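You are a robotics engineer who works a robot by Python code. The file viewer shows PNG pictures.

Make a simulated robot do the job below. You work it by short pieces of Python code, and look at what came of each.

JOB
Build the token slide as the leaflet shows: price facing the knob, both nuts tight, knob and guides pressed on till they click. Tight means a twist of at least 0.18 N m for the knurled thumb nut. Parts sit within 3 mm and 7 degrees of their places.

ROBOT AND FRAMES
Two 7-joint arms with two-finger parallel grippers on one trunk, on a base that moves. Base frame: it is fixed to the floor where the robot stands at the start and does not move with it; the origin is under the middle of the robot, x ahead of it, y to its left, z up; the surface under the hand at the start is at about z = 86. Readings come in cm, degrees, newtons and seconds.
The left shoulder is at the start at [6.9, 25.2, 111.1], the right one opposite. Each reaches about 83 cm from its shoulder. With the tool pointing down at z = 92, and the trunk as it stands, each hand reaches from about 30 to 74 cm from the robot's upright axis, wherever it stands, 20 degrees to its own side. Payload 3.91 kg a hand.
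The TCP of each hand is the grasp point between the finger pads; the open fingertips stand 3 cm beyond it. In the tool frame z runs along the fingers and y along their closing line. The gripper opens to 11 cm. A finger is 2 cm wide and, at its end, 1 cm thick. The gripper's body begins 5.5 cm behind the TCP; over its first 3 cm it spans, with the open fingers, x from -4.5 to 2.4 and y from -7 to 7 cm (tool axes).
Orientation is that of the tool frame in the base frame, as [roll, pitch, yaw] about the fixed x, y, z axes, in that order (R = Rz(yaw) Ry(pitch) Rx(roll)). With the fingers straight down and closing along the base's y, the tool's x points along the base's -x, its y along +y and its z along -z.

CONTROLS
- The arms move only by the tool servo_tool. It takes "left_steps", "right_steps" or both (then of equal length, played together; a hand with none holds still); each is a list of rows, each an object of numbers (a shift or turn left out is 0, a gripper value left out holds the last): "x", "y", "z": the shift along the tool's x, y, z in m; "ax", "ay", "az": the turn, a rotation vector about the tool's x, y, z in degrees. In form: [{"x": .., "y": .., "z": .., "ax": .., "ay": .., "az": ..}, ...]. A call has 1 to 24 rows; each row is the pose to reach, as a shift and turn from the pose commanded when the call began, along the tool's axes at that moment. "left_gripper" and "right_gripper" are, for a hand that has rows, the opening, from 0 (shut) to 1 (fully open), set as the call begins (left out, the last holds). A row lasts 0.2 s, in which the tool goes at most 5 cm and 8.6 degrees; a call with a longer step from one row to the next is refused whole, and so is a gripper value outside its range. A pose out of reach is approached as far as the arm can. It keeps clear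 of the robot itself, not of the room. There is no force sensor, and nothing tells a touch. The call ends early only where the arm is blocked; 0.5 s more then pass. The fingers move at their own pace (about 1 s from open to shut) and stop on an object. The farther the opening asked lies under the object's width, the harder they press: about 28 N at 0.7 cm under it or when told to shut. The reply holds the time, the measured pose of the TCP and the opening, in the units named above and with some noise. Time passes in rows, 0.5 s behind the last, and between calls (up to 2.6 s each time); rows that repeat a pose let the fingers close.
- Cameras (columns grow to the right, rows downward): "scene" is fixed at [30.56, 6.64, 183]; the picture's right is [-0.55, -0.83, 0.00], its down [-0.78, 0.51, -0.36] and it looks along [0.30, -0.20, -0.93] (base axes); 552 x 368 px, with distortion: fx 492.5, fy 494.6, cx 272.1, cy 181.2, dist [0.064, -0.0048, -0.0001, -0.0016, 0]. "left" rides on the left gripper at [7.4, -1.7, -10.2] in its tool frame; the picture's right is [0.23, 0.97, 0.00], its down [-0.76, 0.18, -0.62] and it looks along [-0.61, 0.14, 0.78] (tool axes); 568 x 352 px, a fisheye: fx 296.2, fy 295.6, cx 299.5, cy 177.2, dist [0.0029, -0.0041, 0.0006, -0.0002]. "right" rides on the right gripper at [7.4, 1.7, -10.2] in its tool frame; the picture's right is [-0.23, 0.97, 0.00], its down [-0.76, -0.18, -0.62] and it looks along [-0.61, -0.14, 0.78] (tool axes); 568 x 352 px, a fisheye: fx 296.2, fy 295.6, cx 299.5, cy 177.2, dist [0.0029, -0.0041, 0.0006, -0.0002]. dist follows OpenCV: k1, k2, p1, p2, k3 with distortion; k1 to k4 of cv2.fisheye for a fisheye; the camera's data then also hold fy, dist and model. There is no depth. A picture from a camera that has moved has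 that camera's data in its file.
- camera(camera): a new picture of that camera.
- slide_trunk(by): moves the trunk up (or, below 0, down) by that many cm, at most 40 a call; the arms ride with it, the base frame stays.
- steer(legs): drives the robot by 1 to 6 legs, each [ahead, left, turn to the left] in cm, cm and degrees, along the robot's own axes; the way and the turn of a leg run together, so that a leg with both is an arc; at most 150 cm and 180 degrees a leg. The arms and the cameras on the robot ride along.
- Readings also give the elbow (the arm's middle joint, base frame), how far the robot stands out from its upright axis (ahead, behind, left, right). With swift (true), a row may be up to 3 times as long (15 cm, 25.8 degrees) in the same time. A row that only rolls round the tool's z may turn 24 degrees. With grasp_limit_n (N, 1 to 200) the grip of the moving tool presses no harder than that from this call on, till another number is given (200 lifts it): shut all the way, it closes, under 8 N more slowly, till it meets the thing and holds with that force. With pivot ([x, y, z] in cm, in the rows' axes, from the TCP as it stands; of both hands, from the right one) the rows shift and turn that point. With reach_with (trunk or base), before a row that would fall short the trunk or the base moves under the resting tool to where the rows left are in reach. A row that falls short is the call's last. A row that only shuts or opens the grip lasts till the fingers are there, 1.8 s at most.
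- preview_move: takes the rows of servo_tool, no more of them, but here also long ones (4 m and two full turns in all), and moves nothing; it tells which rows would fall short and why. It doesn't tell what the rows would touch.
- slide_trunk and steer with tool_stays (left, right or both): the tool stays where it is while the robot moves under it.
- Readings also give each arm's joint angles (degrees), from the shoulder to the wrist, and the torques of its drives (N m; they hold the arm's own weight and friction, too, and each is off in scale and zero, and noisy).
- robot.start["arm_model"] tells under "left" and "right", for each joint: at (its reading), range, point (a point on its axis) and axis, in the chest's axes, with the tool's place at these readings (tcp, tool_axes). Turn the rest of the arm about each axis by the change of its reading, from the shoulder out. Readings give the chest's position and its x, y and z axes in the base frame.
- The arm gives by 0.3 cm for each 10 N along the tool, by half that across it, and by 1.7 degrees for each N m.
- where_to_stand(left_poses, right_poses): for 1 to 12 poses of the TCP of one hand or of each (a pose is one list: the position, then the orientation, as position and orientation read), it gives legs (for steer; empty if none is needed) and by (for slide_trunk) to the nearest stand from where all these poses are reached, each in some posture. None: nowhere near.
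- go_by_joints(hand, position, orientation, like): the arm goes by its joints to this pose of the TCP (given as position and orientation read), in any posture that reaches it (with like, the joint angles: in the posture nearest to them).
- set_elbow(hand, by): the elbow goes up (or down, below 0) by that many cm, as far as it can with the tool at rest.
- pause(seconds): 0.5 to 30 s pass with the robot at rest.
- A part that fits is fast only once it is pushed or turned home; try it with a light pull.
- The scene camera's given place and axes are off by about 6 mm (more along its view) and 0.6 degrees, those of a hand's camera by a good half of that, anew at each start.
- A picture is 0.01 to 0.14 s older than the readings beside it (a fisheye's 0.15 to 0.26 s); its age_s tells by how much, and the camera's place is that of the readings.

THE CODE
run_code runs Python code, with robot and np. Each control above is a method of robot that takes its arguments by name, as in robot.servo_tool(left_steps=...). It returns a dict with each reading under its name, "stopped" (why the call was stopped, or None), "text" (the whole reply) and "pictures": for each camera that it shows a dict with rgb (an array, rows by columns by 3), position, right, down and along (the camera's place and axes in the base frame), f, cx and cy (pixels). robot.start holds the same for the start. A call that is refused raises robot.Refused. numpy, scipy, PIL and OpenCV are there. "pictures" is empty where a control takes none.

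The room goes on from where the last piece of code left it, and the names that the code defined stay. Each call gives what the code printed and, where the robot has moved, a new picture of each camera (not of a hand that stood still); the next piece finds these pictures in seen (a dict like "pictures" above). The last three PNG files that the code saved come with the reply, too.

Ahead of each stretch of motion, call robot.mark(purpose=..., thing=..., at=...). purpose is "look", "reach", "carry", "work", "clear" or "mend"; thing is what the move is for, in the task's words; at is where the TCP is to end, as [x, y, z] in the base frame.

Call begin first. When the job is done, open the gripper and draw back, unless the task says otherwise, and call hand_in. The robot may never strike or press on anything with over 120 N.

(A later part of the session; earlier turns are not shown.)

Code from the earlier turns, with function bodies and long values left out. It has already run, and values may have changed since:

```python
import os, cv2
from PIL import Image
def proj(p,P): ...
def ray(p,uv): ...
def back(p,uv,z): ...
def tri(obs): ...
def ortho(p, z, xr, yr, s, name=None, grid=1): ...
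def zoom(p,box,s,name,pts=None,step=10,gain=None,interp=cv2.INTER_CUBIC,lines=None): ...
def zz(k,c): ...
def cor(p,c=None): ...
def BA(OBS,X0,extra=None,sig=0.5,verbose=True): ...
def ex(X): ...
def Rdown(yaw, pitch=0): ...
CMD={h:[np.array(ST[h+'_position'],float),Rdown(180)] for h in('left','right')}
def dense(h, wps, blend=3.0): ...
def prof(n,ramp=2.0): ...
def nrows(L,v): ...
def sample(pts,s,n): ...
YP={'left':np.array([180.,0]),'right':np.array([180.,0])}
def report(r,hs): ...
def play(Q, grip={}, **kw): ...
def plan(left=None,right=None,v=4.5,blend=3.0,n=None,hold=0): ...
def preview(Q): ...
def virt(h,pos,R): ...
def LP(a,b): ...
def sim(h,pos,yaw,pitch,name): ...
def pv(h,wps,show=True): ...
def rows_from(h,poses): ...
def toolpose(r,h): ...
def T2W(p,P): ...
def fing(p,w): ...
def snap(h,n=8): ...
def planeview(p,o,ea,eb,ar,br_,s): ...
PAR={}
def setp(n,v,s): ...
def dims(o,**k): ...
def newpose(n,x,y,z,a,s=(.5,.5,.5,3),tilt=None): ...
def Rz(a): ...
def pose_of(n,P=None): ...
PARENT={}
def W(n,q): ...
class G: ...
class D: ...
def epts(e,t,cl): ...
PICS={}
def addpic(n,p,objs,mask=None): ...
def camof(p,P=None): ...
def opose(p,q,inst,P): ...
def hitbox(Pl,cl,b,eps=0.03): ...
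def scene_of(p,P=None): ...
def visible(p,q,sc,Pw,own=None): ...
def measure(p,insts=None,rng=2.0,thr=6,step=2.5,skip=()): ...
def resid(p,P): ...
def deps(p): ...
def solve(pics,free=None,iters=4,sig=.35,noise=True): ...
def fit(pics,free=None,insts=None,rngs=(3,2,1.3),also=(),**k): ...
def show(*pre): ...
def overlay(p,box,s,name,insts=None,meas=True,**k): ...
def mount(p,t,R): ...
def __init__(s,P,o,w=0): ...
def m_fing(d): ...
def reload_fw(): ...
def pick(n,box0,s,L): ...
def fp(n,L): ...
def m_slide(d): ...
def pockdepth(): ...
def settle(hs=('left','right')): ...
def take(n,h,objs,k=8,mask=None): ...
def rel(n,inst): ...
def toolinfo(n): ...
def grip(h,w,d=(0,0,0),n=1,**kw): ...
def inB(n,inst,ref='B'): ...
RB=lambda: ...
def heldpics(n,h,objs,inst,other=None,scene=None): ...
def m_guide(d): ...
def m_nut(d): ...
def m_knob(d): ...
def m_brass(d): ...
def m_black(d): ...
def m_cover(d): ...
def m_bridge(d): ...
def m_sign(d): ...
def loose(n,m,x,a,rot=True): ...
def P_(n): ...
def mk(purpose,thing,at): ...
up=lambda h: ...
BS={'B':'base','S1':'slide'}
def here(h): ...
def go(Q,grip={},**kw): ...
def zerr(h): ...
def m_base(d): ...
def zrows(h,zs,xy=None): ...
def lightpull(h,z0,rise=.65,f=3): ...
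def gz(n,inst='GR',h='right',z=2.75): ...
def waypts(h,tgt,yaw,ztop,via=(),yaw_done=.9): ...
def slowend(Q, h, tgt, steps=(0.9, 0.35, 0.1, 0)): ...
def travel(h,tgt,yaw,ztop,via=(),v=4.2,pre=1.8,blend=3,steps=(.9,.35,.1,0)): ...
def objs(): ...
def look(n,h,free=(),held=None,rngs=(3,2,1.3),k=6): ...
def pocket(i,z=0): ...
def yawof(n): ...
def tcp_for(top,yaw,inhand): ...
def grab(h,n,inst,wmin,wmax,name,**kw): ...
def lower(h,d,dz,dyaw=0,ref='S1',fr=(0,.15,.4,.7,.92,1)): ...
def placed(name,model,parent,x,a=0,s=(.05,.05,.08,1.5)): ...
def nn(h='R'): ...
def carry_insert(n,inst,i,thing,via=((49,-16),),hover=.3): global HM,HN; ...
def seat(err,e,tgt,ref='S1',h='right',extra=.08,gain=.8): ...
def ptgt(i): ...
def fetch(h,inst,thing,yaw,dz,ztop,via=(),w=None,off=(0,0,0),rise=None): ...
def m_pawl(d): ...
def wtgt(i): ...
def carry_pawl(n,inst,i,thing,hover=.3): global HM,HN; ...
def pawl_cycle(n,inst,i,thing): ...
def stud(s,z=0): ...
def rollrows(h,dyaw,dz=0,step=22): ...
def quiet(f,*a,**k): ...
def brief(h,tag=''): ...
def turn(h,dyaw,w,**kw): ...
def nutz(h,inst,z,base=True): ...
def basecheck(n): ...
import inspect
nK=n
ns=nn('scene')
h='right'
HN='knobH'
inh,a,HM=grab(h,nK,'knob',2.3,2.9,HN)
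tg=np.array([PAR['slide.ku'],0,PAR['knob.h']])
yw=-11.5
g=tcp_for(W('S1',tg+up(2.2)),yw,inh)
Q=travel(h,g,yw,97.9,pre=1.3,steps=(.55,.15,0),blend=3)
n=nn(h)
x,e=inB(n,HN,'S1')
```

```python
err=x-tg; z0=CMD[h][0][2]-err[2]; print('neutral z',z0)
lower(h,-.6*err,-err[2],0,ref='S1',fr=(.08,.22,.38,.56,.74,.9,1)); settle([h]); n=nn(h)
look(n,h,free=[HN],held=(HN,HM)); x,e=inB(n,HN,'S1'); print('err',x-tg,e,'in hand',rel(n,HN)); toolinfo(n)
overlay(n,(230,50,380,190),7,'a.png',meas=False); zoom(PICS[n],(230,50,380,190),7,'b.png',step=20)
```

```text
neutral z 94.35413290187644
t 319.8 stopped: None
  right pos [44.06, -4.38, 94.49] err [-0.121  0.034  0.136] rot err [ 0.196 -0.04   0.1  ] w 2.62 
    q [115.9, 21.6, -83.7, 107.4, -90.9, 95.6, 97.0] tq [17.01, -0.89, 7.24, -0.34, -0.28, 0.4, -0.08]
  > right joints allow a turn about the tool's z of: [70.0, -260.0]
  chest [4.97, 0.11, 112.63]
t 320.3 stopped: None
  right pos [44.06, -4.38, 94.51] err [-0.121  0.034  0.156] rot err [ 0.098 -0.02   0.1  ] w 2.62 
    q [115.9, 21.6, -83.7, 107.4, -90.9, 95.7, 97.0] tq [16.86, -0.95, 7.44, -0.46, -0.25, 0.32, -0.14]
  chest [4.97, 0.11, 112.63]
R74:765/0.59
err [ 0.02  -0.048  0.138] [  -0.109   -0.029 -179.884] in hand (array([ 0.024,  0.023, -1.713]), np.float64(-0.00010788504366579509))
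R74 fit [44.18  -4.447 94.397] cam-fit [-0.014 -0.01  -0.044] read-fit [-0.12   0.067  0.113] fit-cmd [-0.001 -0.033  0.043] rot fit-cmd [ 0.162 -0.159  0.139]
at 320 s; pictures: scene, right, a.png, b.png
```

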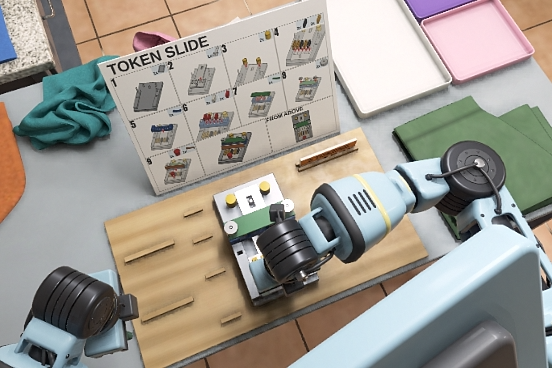

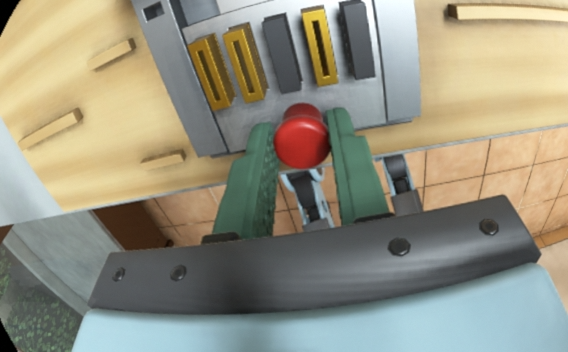

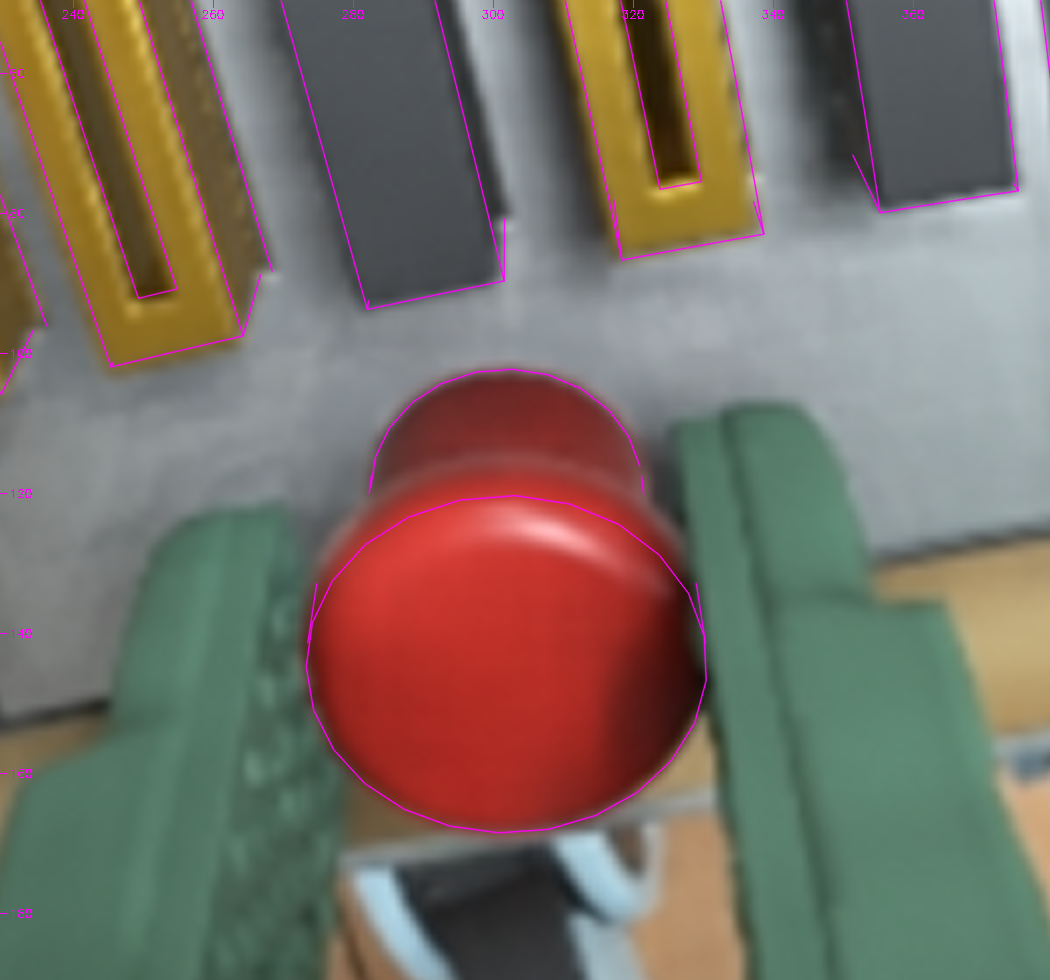

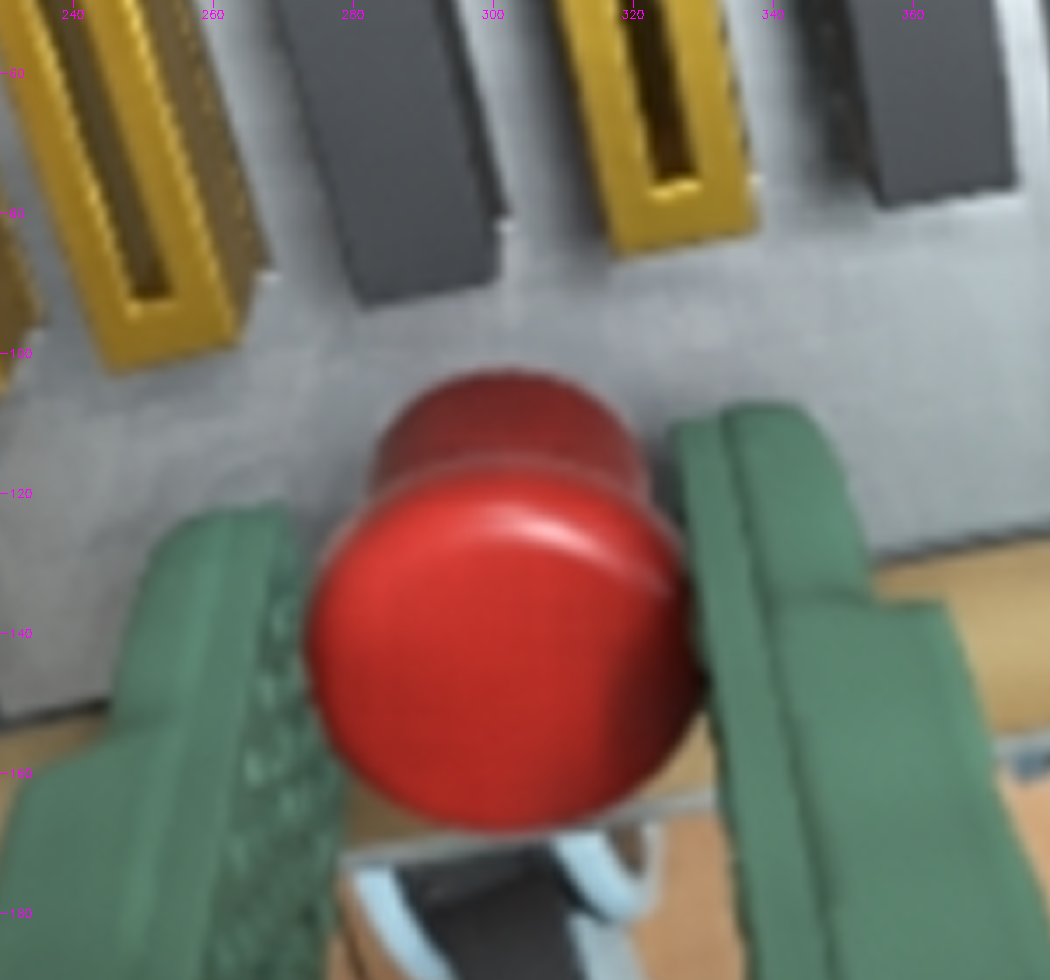

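```python
mk('work','red knob',CMD[h][0]-up(.15))
go(zrows(h,[z0-.3,z0-.6,z0-.9,z0-.9])); n=nn(h)
look(n,h,free=[HN],held=(HN,HM)); x,e=inB(n,HN,'S1'); print('err',x-tg,e,'in hand',rel(n,HN)); toolinfo(n)
overlay(n,(230,50,380,190),7,'a.png',meas=False)
```

```text
t 321.1 stopped: None
  right pos [44.1, -4.36, 94.36] err [-0.081  0.054  0.906] rot err [ 0.136 -0.334  0.101] w 2.62 
    q [115.7, 21.5, -83.8, 107.3, -91.3, 95.5, 96.9] tq [10.75, -1.17, 1.76, -0.72, -0.27, -0.16, -0.08]
  > right joints allow a turn about the tool's z of: [70.0, -260.0]
  chest [4.77, -0.09, 112.66]
R75:753/0.59
err [ 0.047 -0.011  0.047] [  -0.08     0.164 -179.905] in hand (array([-0.017,  0.027, -1.694]), np.float64(-0.00030359947863897556))
R75 fit [44.168 -4.406 94.286] cam-fit [-0.012  0.167 -0.014] read-fit [-0.068  0.046  0.074] fit-cmd [-0.013  0.008  0.832] rot fit-cmd [ 0.226 -0.377  0.118]
at 321 s; pictures: scene, a.png
```

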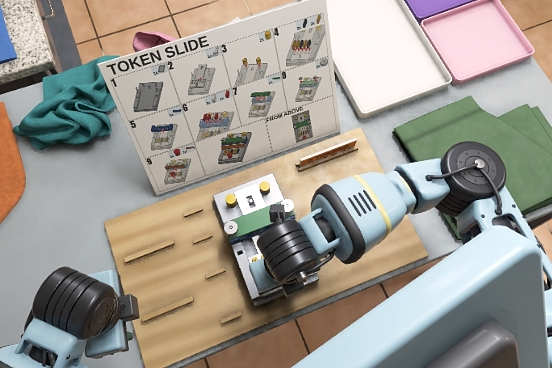

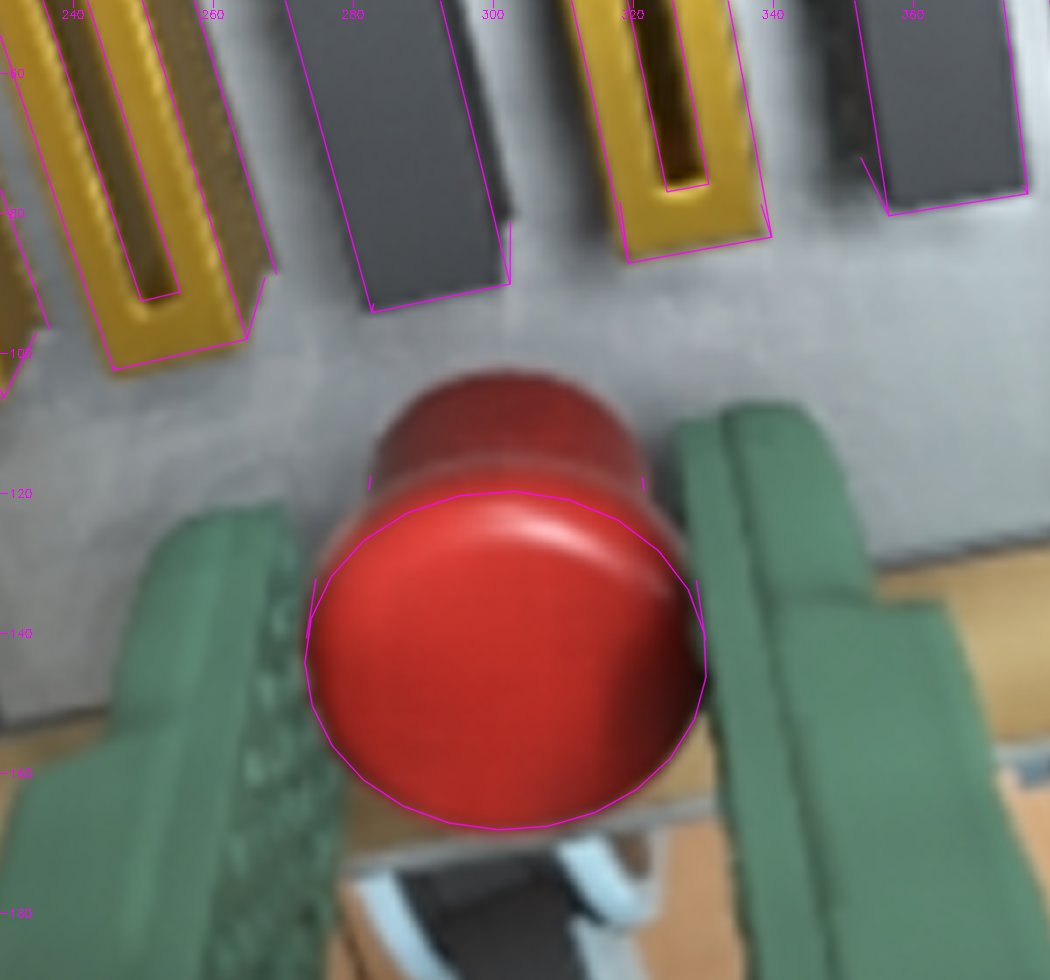

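```python
go(zrows(h,[z0-.4,z0+.02])); r=grip(h,0,grasp_limit_n=2); r=robot.pause(seconds=1.5); report(r,[h])
n=nn(h); look(n,h,free=[HN],held=(HN,HM)); x,e=inB(n,HN,'S1'); print('neutral err',x-tg,e,'in hand',rel(n,HN)); toolinfo(n); nN=n
```

```text
t 321.8 stopped: None
  right pos [44.1, -4.37, 94.37] err [-0.081  0.044 -0.004] rot err [ 0.157 -0.236  0.2  ] w 2.62 
    q [115.8, 21.7, -83.7, 107.6, -91.2, 95.6, 97.1] tq [16.63, -0.09, 7.85, -0.1, -0.11, 0.47, -0.09]
  > right joints allow a turn about the tool's z of: [70.0, -260.0]
  chest [5.14, -0.08, 112.52]
t 322.3 stopped: None
  right pos [44.1, -4.37, 94.37] err [-0.081  0.044 -0.004] rot err [0.118 0.078 0.3  ] w 2.73 
    q [115.8, 21.5, -83.7, 107.3, -91.0, 95.8, 97.0] tq [16.76, 0.16, 8.08, -0.04, -0.05, 0.58, -0.07]
  > right joints allow a turn about the tool's z of: [70.0, -260.0]
  chest [5.12, -0.1, 112.54]
t 323.8 stopped: None
  right pos [44.1, -4.38, 94.37] err [-0.081  0.034 -0.004] rot err [0.02  0.098 0.3  ] w 2.74 
    q [115.8, 21.4, -83.7, 107.3, -90.9, 95.9, 96.9] tq [17.34, -0.65, 8.18, -0.55, -0.22, 0.26, -0.12]
  chest [5.11, -0.11, 112.54]
R76:752/0.54
neutral err [ 0.035 -0.011  0.035] [   0.305   -0.049 -179.836] in hand (array([ 0.002,  0.015, -1.712]), np.float64(-0.00011999695391808215))
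R76 fit [44.185 -4.412 94.292] cam-fit [ 0.039  0.03  -0.108] read-fit [-0.085  0.032  0.078] fit-cmd [ 0.004  0.001 -0.082] rot fit-cmd [-0.018  0.005  0.187]
at 324 s; pictures: scene
```

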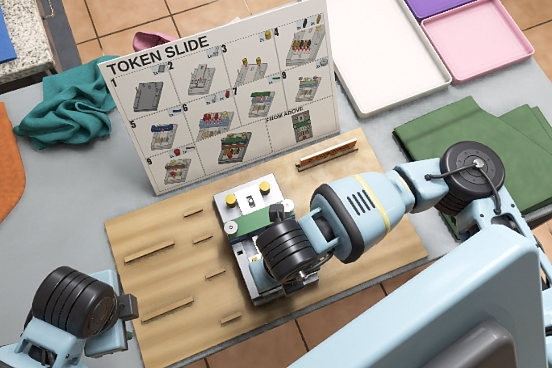

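```python
go(zrows(h,[z0+.2,z0+.42,z0+.42])); n=nn(h)
look(n,h,free=[HN],held=(HN,HM)); x,e=inB(n,HN,'S1'); print('pull err',x-tg,e,'in hand',rel(n,HN)); toolinfo(n); nP=n
A=zoom(PICS[nN],(180,20,430,200),4,None,step=20); B_=zoom(PICS[nP],(180,20,430,200),4,None,step=20); Image.fromarray(np.vstack([A,B_])).save('a.png')
overlay(n,(130,0,440,200),4,'b.png',meas=False)
```

```text
t 324.5 stopped: None
  right pos [44.28, -4.43, 94.79] err [ 0.099 -0.016  0.016] rot err [-0.196  0.04   0.   ] w 2.73 
    q [116.0, 21.4, -83.5, 107.2, -90.6, 96.1, 97.0] tq [19.03, -0.98, 9.63, -0.02, -0.18, 0.25, -0.09]
  > right joints allow a turn about the tool's z of: [70.0, -260.0]
  chest [5.15, -0.11, 112.54]
R77:738/0.59
pull err [0.017 0.001 0.085] [   0.24    -0.002 -179.901] in hand (array([ 0.036,  0.005, -1.731]), np.float64(-2.1982508422228675e-05))
R77 fit [44.2   -4.41  94.361] cam-fit [0.127 0.047 0.321] read-fit [ 0.08  -0.02   0.429] fit-cmd [ 0.019  0.004 -0.414] rot fit-cmd [-0.115  0.005  0.122]
at 325 s; pictures: scene, a.png, b.png
```

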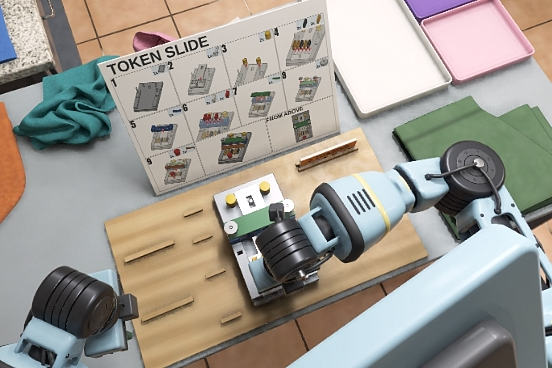

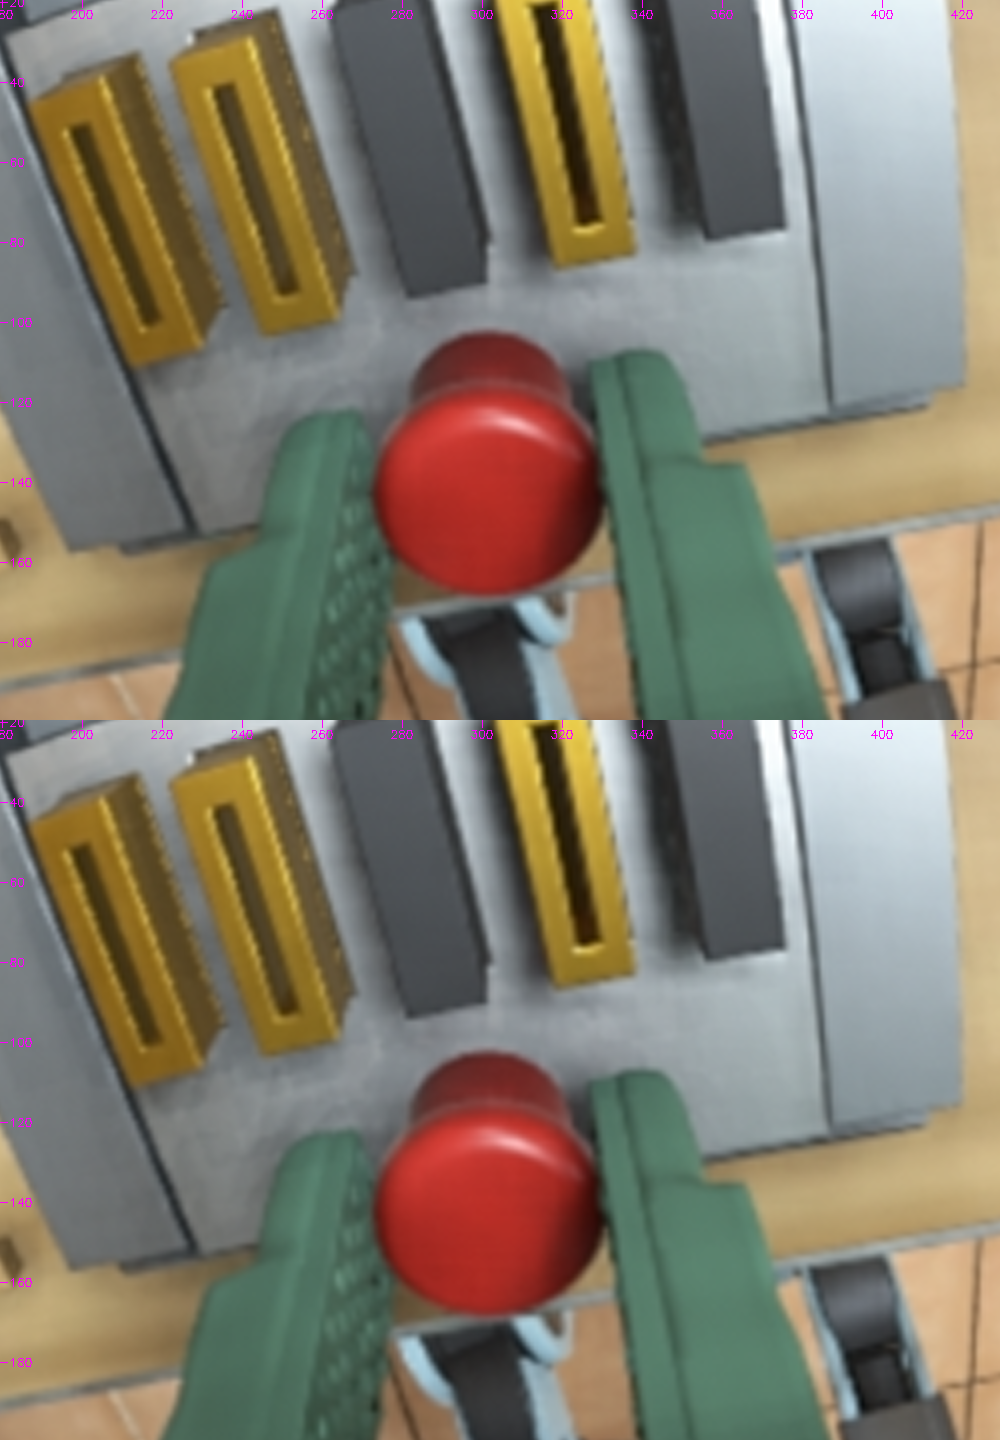

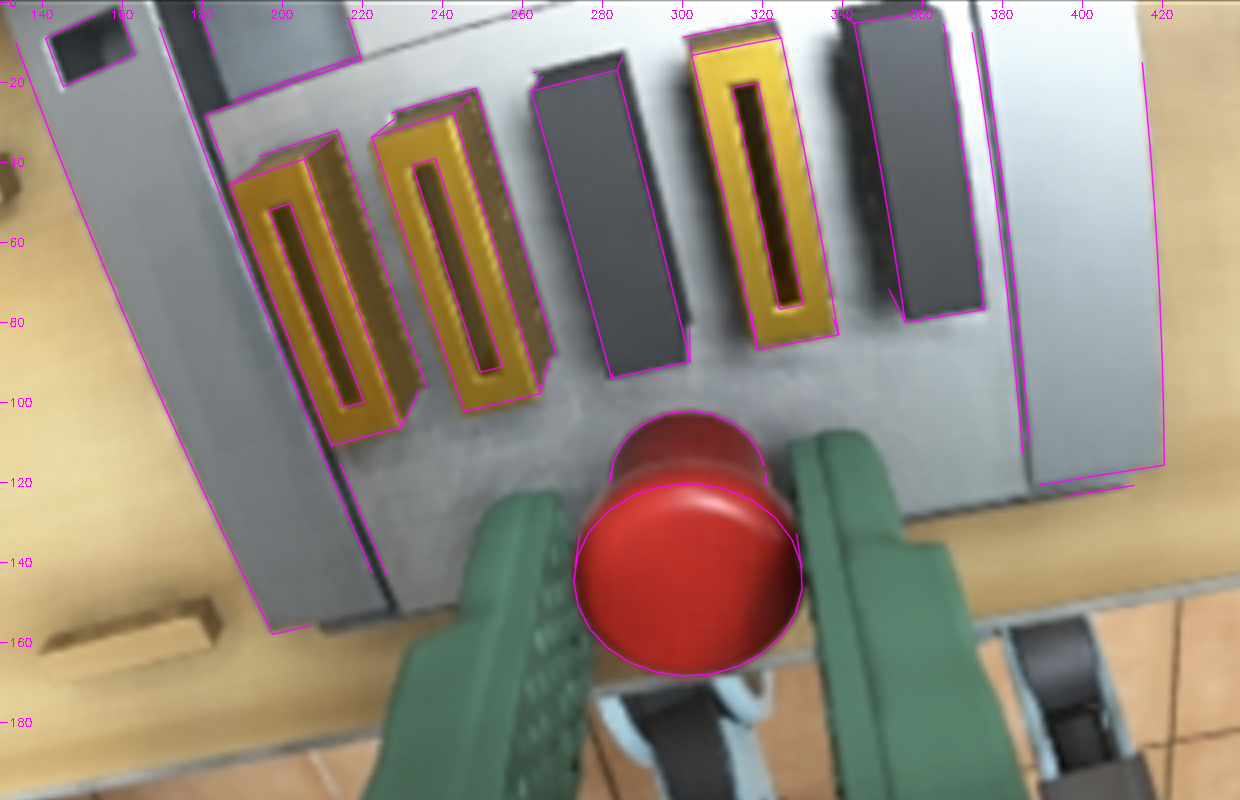

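```python
go(zrows(h,[z0+.3,z0+.15,z0,z0-.15,z0-.2])); n=nn(h)
look(n,h,free=[HN],held=(HN,HM)); x,e=inB(n,HN,'S1'); print('err',x-tg,e,'in hand',rel(n,HN)); toolinfo(n)
A=zoom(PICS[nN],(130,20,430,200),4,None,step=20); B_=zoom(PICS[n],(130,20,430,200),4,None,step=20); Image.fromarray(np.vstack([A,B_])).save('a.png')
```

```text
t 325.8 stopped: None
  right pos [44.23, -4.25, 94.3] err [0.049 0.164 0.146] rot err [-0.157 -0.274  0.2  ] w 2.74 
    q [115.7, 21.4, -83.7, 107.3, -91.1, 95.9, 97.1] tq [15.48, -1.78, 6.43, 0.07, -0.11, -0.13, -0.09]
  > right joints allow a turn about the tool's z of: [70.0, -260.0]
  chest [5.09, -0.13, 112.55]
R78:766/0.52
err [ 0.02  -0.002  0.043] [   0.369    0.135 -179.942] in hand (array([ 0.017,  0.013, -1.734]), np.float64(-0.00035385767845991467))
R78 fit [44.178 -4.403 94.323] cam-fit [ 0.014  0.07  -0.045] read-fit [ 0.052  0.153 -0.023] fit-cmd [-0.003  0.011  0.168] rot fit-cmd [-0.091 -0.245  0.081]
at 326 s; pictures: scene, a.png
```

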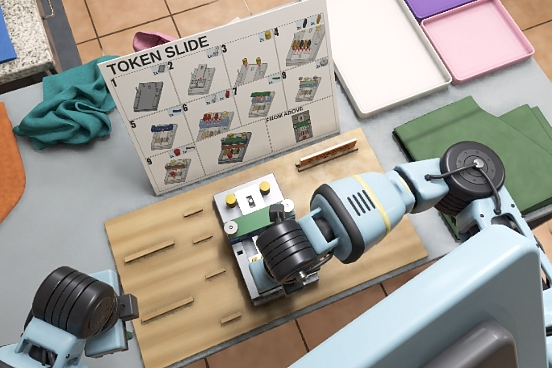

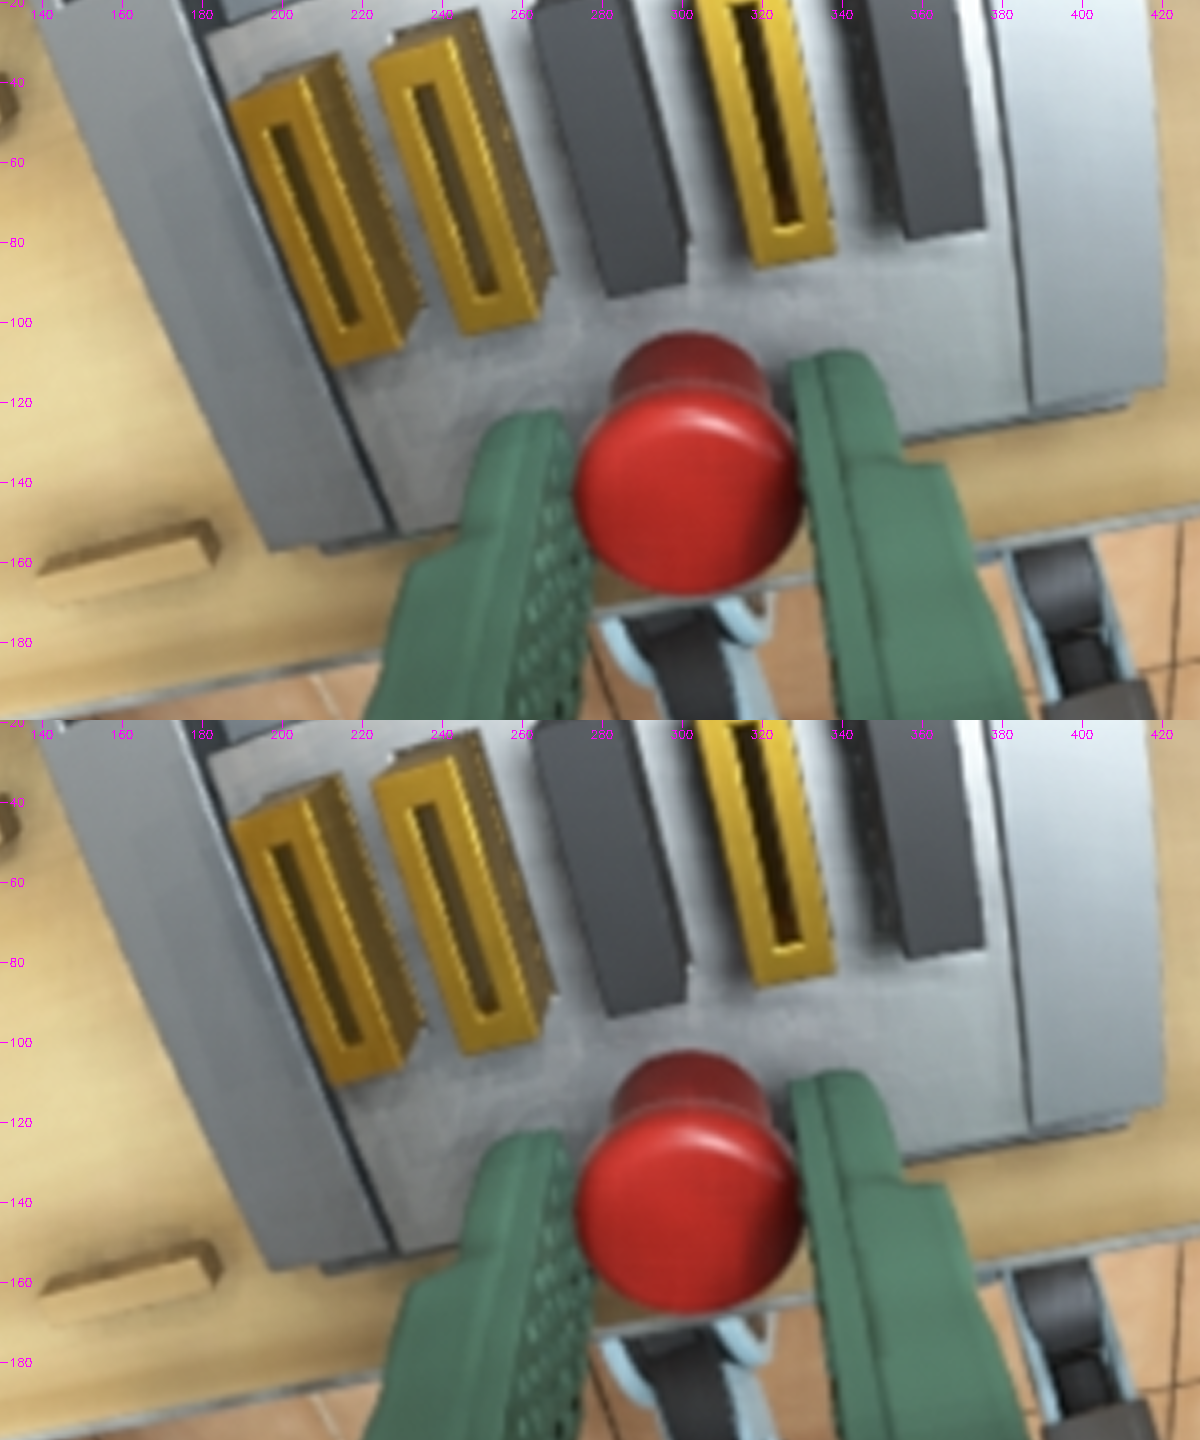

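```python
print([(k,PICS[k]['cam'],sum(len(v) for v in PICS[k]['M']['sig'].values())) for k in PICS if PICS[k]['M'].get('sig')])
A=zoom(PICS['R66'],(25,15,195,145),6,None,step=20); B_=overlay('R66',(25,15,195,145),6,None,meas=False)
Image.fromarray(np.vstack([A,B_])).save('a.png')
show('sig@','sign.')
```

```text
[('S0', 'scene', 53), ('S2', 'scene', 52), ('L0', 'left', 17), ('L1', 'left', 30), ('R0', 'right', 98), ('R2', 'right', 30), ('L4', 'left', 21), ('S3', 'scene', 52), ('S1', 'scene', 5), ('S4', 'scene', 58), ('R7', 'right', 144), ('R13', 'right', 67), ('R14', 'right', 14), ('R15', 'right', 3), ('R21', 'right', 41), ('R24', 'right', 136), ('R27', 'right', 54), ('R36', 'right', 40), ('R37', 'right', 22), ('R38', 'right', 13), ('R39', 'right', 48), ('R40', 'right', 11), ('R41', 'right', 2), ('R42', 'right', 21), ('R45', 'right', 50), ('R48', 'right', 51), ('R54', 'right', 79), ('S5', 'scene', 37), ('S64', 'scene', 57), ('R66', 'right', 142), ('R67', 'right', 141), ('R68', 'right', 33), ('R69', 'right', 34), ('S70', 'scene', 20), ('R71', 'right', 105), ('S72', 'scene', 58)]
sig@ x=61.24(2) y=-27.21(2) z=90.83(3) a=-11.42(6)
sign. t=0.30(0) l=6.34(1) h=3.12(2)
at 326 s; pictures: a.png
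```

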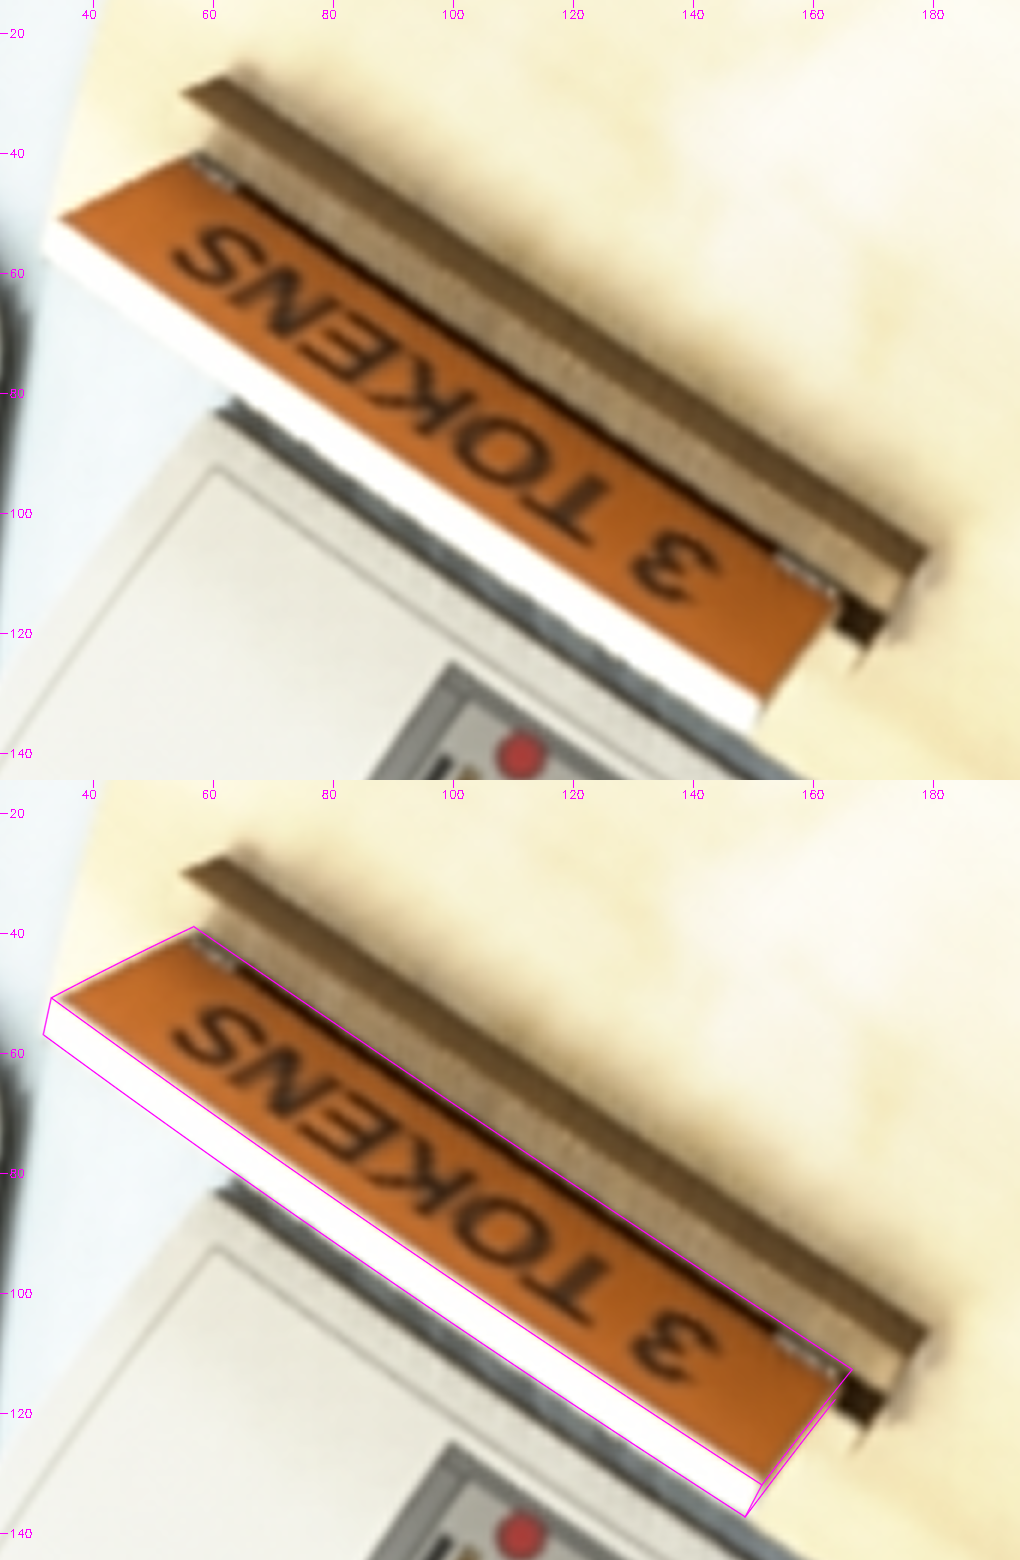

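```python
h='right'
mk('clear','red knob',CMD[h][0]); grip(h,3.6,d=(0,0,.2),grasp_limit_n=200)
placed('KN','knob','S1',(PAR['slide.ku']+.02,0,PAR['knob.h']+.03),0,(.04,.04,.08,0))
n=fetch(h,'sig','price sign',78.55,1.7,99.2,w=3.6)
overlay(n,(150,0,450,260),4,'a.png',meas=False); zoom(PICS[n],(150,0,450,260),4,'b.png',step=20)
```

```text
t 326.5 stopped: None
  right pos [44.21, -4.24, 94.29] err [ 0.029  0.174 -0.064] rot err [-0.157 -0.274  0.2  ] w 3.64 
    q [115.8, 21.4, -83.7, 107.3, -91.1, 95.9, 97.1] tq [17.38, -0.3, 8.26, -0.39, -0.2, 0.13, -0.16]
  > right joints allow a turn about the tool's z of: [70.0, -260.0]
  chest [5.1, -0.11, 112.54]
19 rows
t 330.8 stopped: None
  right pos [61.32, -27.18, 92.44] err [ 0.08   0.033 -0.085] rot err [ 0.118  0.078 -0.05 ] w 3.64 
    q [114.0, 37.5, -82.3, 74.7, -94.6, 93.8, -41.7] tq [20.16, -0.01, 7.98, 0.13, -0.18, 0.2, -0.1]
  > right joints allow a turn about the tool's z of: [210.0, -130.0]
  chest [5.11, -0.11, 112.56]
t 331.3 stopped: None
  right pos [61.31, -27.18, 92.47] err [ 0.07   0.033 -0.055] rot err [ 0.118  0.078 -0.05 ] w 3.64 
    q [114.0, 37.6, -82.2, 74.7, -94.6, 93.8, -41.7] tq [20.12, 0.19, 7.72, -0.07, -0.22, 0.13, -0.13]
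  chest [5.11, -0.11, 112.56]
R79:184/0.51
R79 sig edges 122 rel (array([ 0.116,  0.05 , -1.697]), np.float64(90.04013982535197)) moved [-0.0, -0.0, -0.0, -0.01]
R79 fit [ 61.214 -27.096  92.521] cam-fit [-0.018  0.014  0.128] read-fit [ 0.096 -0.084 -0.051] fit-cmd [-0.026  0.116 -0.005] rot fit-cmd [ 0.13   0.024 -0.021]
at 331 s; pictures: scene, right, a.png, b.png
```

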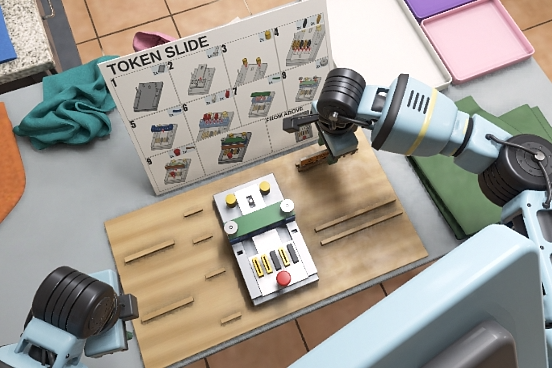

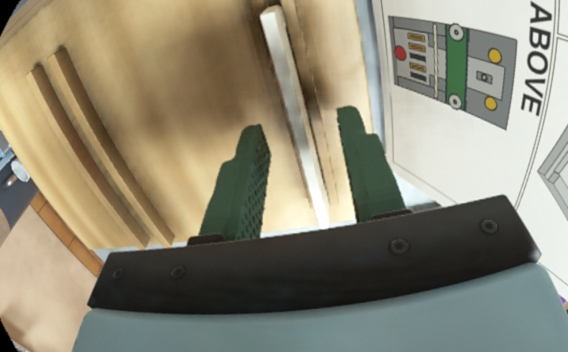

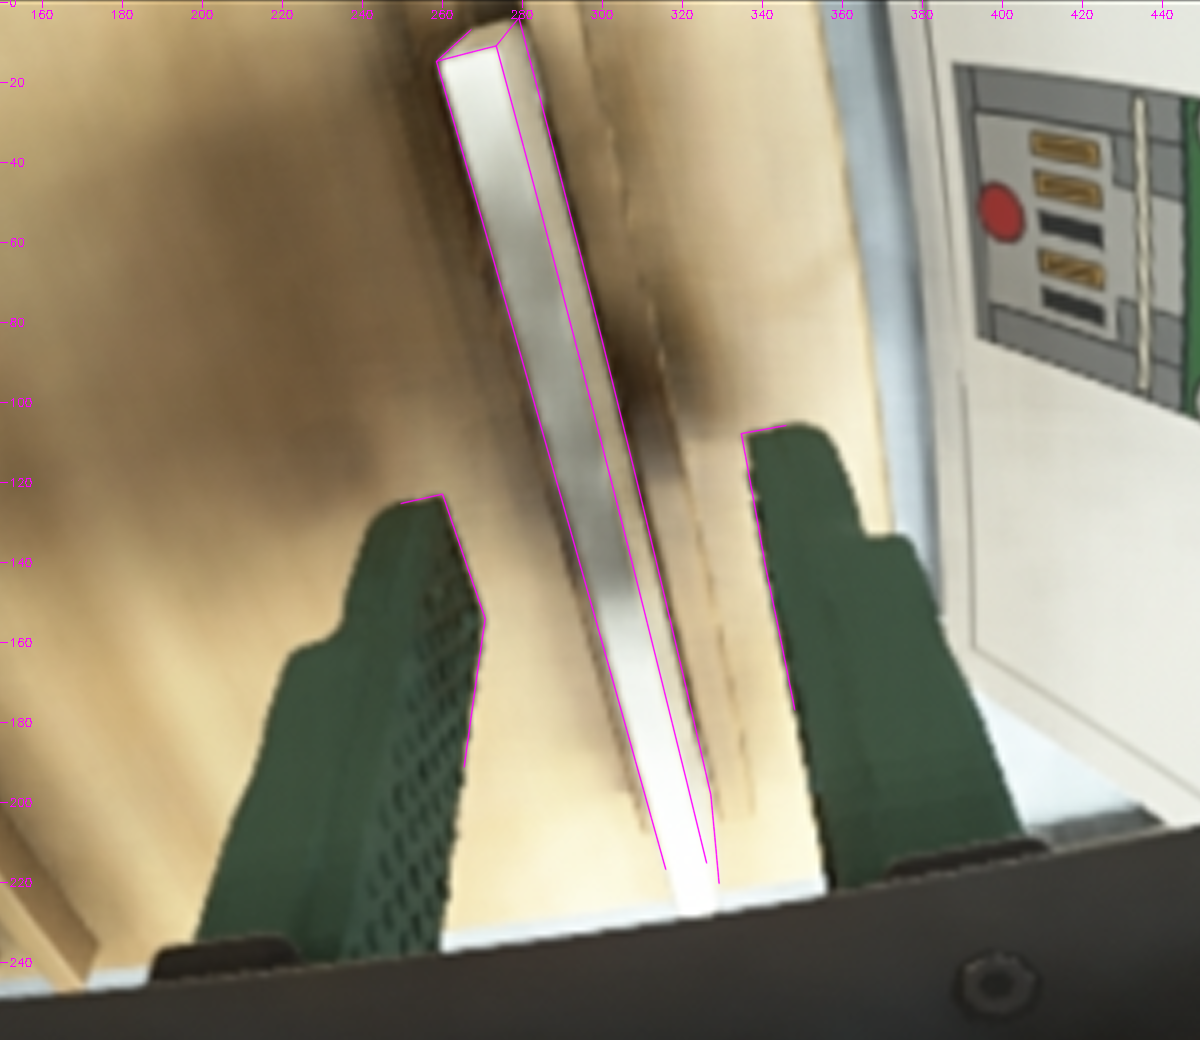

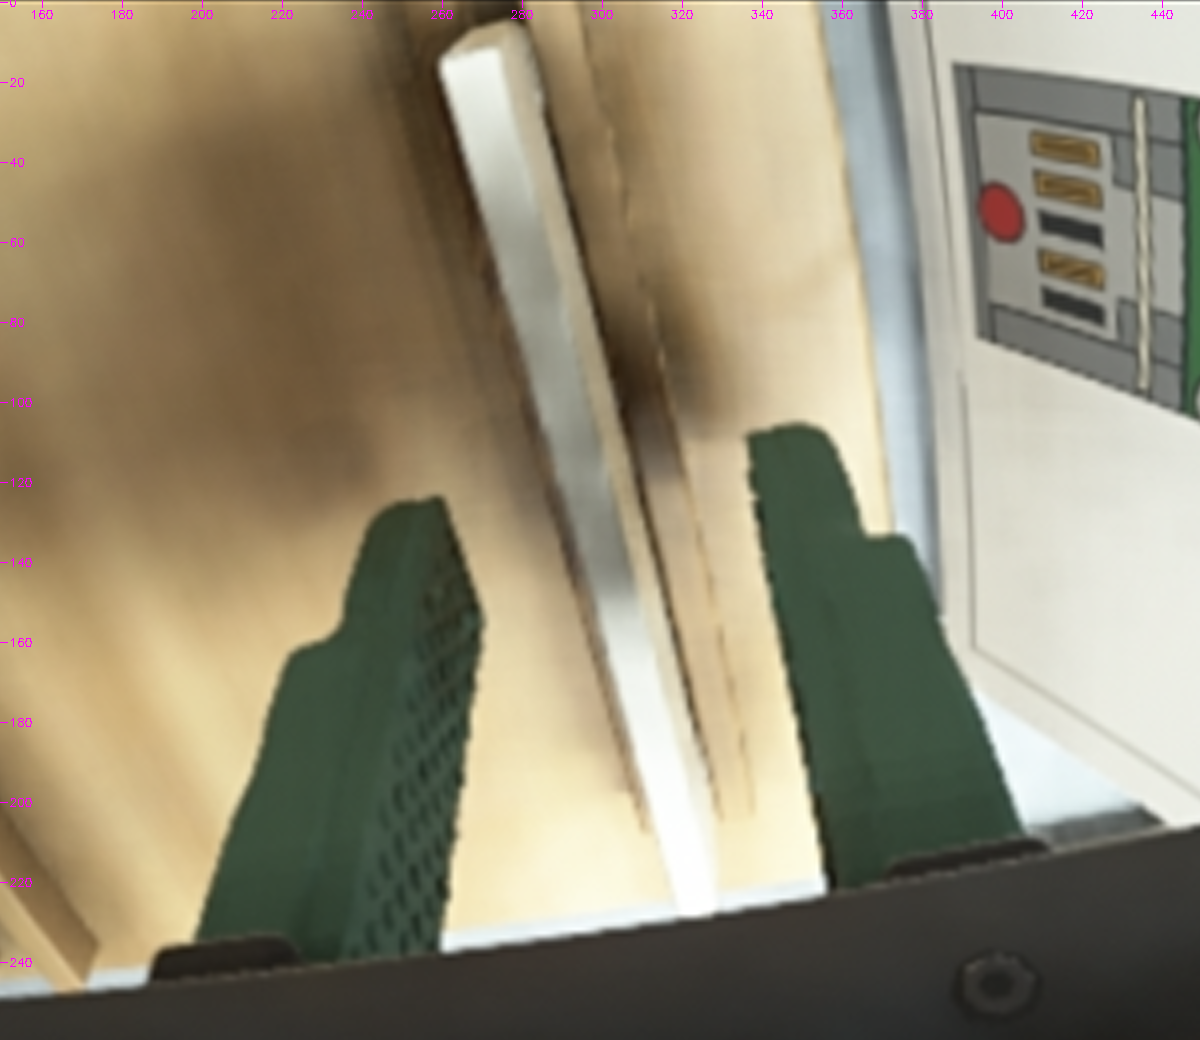

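```python
nS=n
ns=nn('scene'); p=take(ns,'scene',objs(),12); basecheck(ns)
overlay(ns,(200,160,360,320),7,'b.png',meas=False)
def rect(n,inst,x,ys,zs,s=80,ax='x'):
    p=PICS[n]; q=camof(p); t,R=opose(p,q,inst,PAR)
    Y,Z=np.meshgrid(np.arange(ys[0],ys[1],-1/s if ys[1]<ys[0] else 1/s),np.arange(zs[0],zs[1],-1/s))
    Pl=np.stack([np.full(Y.size,x),Y.ravel(),Z.ravel()],1); uv=proj(q,Pl@R.T+t).reshape(*Y.shape,2).astype(np.float32)
    im=cv2.remap(p['rgb'],uv[...,0],uv[...,1],cv2.INTER_CUBIC)
    for v in np.arange(-7,7.1,1):
        c=int((ys[0]-v)*s); cv2.line(im,(c,0),(c,12),(255,0,255),1); cv2.putText(im,'%d'%v,(c+2,22),0,.4,(255,0,255),1)
    for v in(-6.2,-5.2,5.2,6.2):
        c=int((ys[0]-v)*s); cv2.line(im,(c,im.shape[0]-60),(c,im.shape[0]),(0,255,0),1)
    for z in range(0,-5,-1):
        r=int((zs[0]-z)*s); cv2.line(im,(0,r),(12,r),(255,0,255),1); cv2.putText(im,'%d'%z,(14,r+4),0,.4,(255,0,255),1)
    cv2.putText(im,n,(600,20),0,.6,(0,0,255),1)
    return im
Image.fromarray(np.vstack([rect(k,'sig',-.3,(7.2,-7.2),(.5,-4),90) for k in('R7','R24','R66','R0')])).save('a.png')
```

```text
base shift {'x': 0.02, 'y': 0.04, 'a': -0.02}
at 331 s; pictures: b.png, a.png
```

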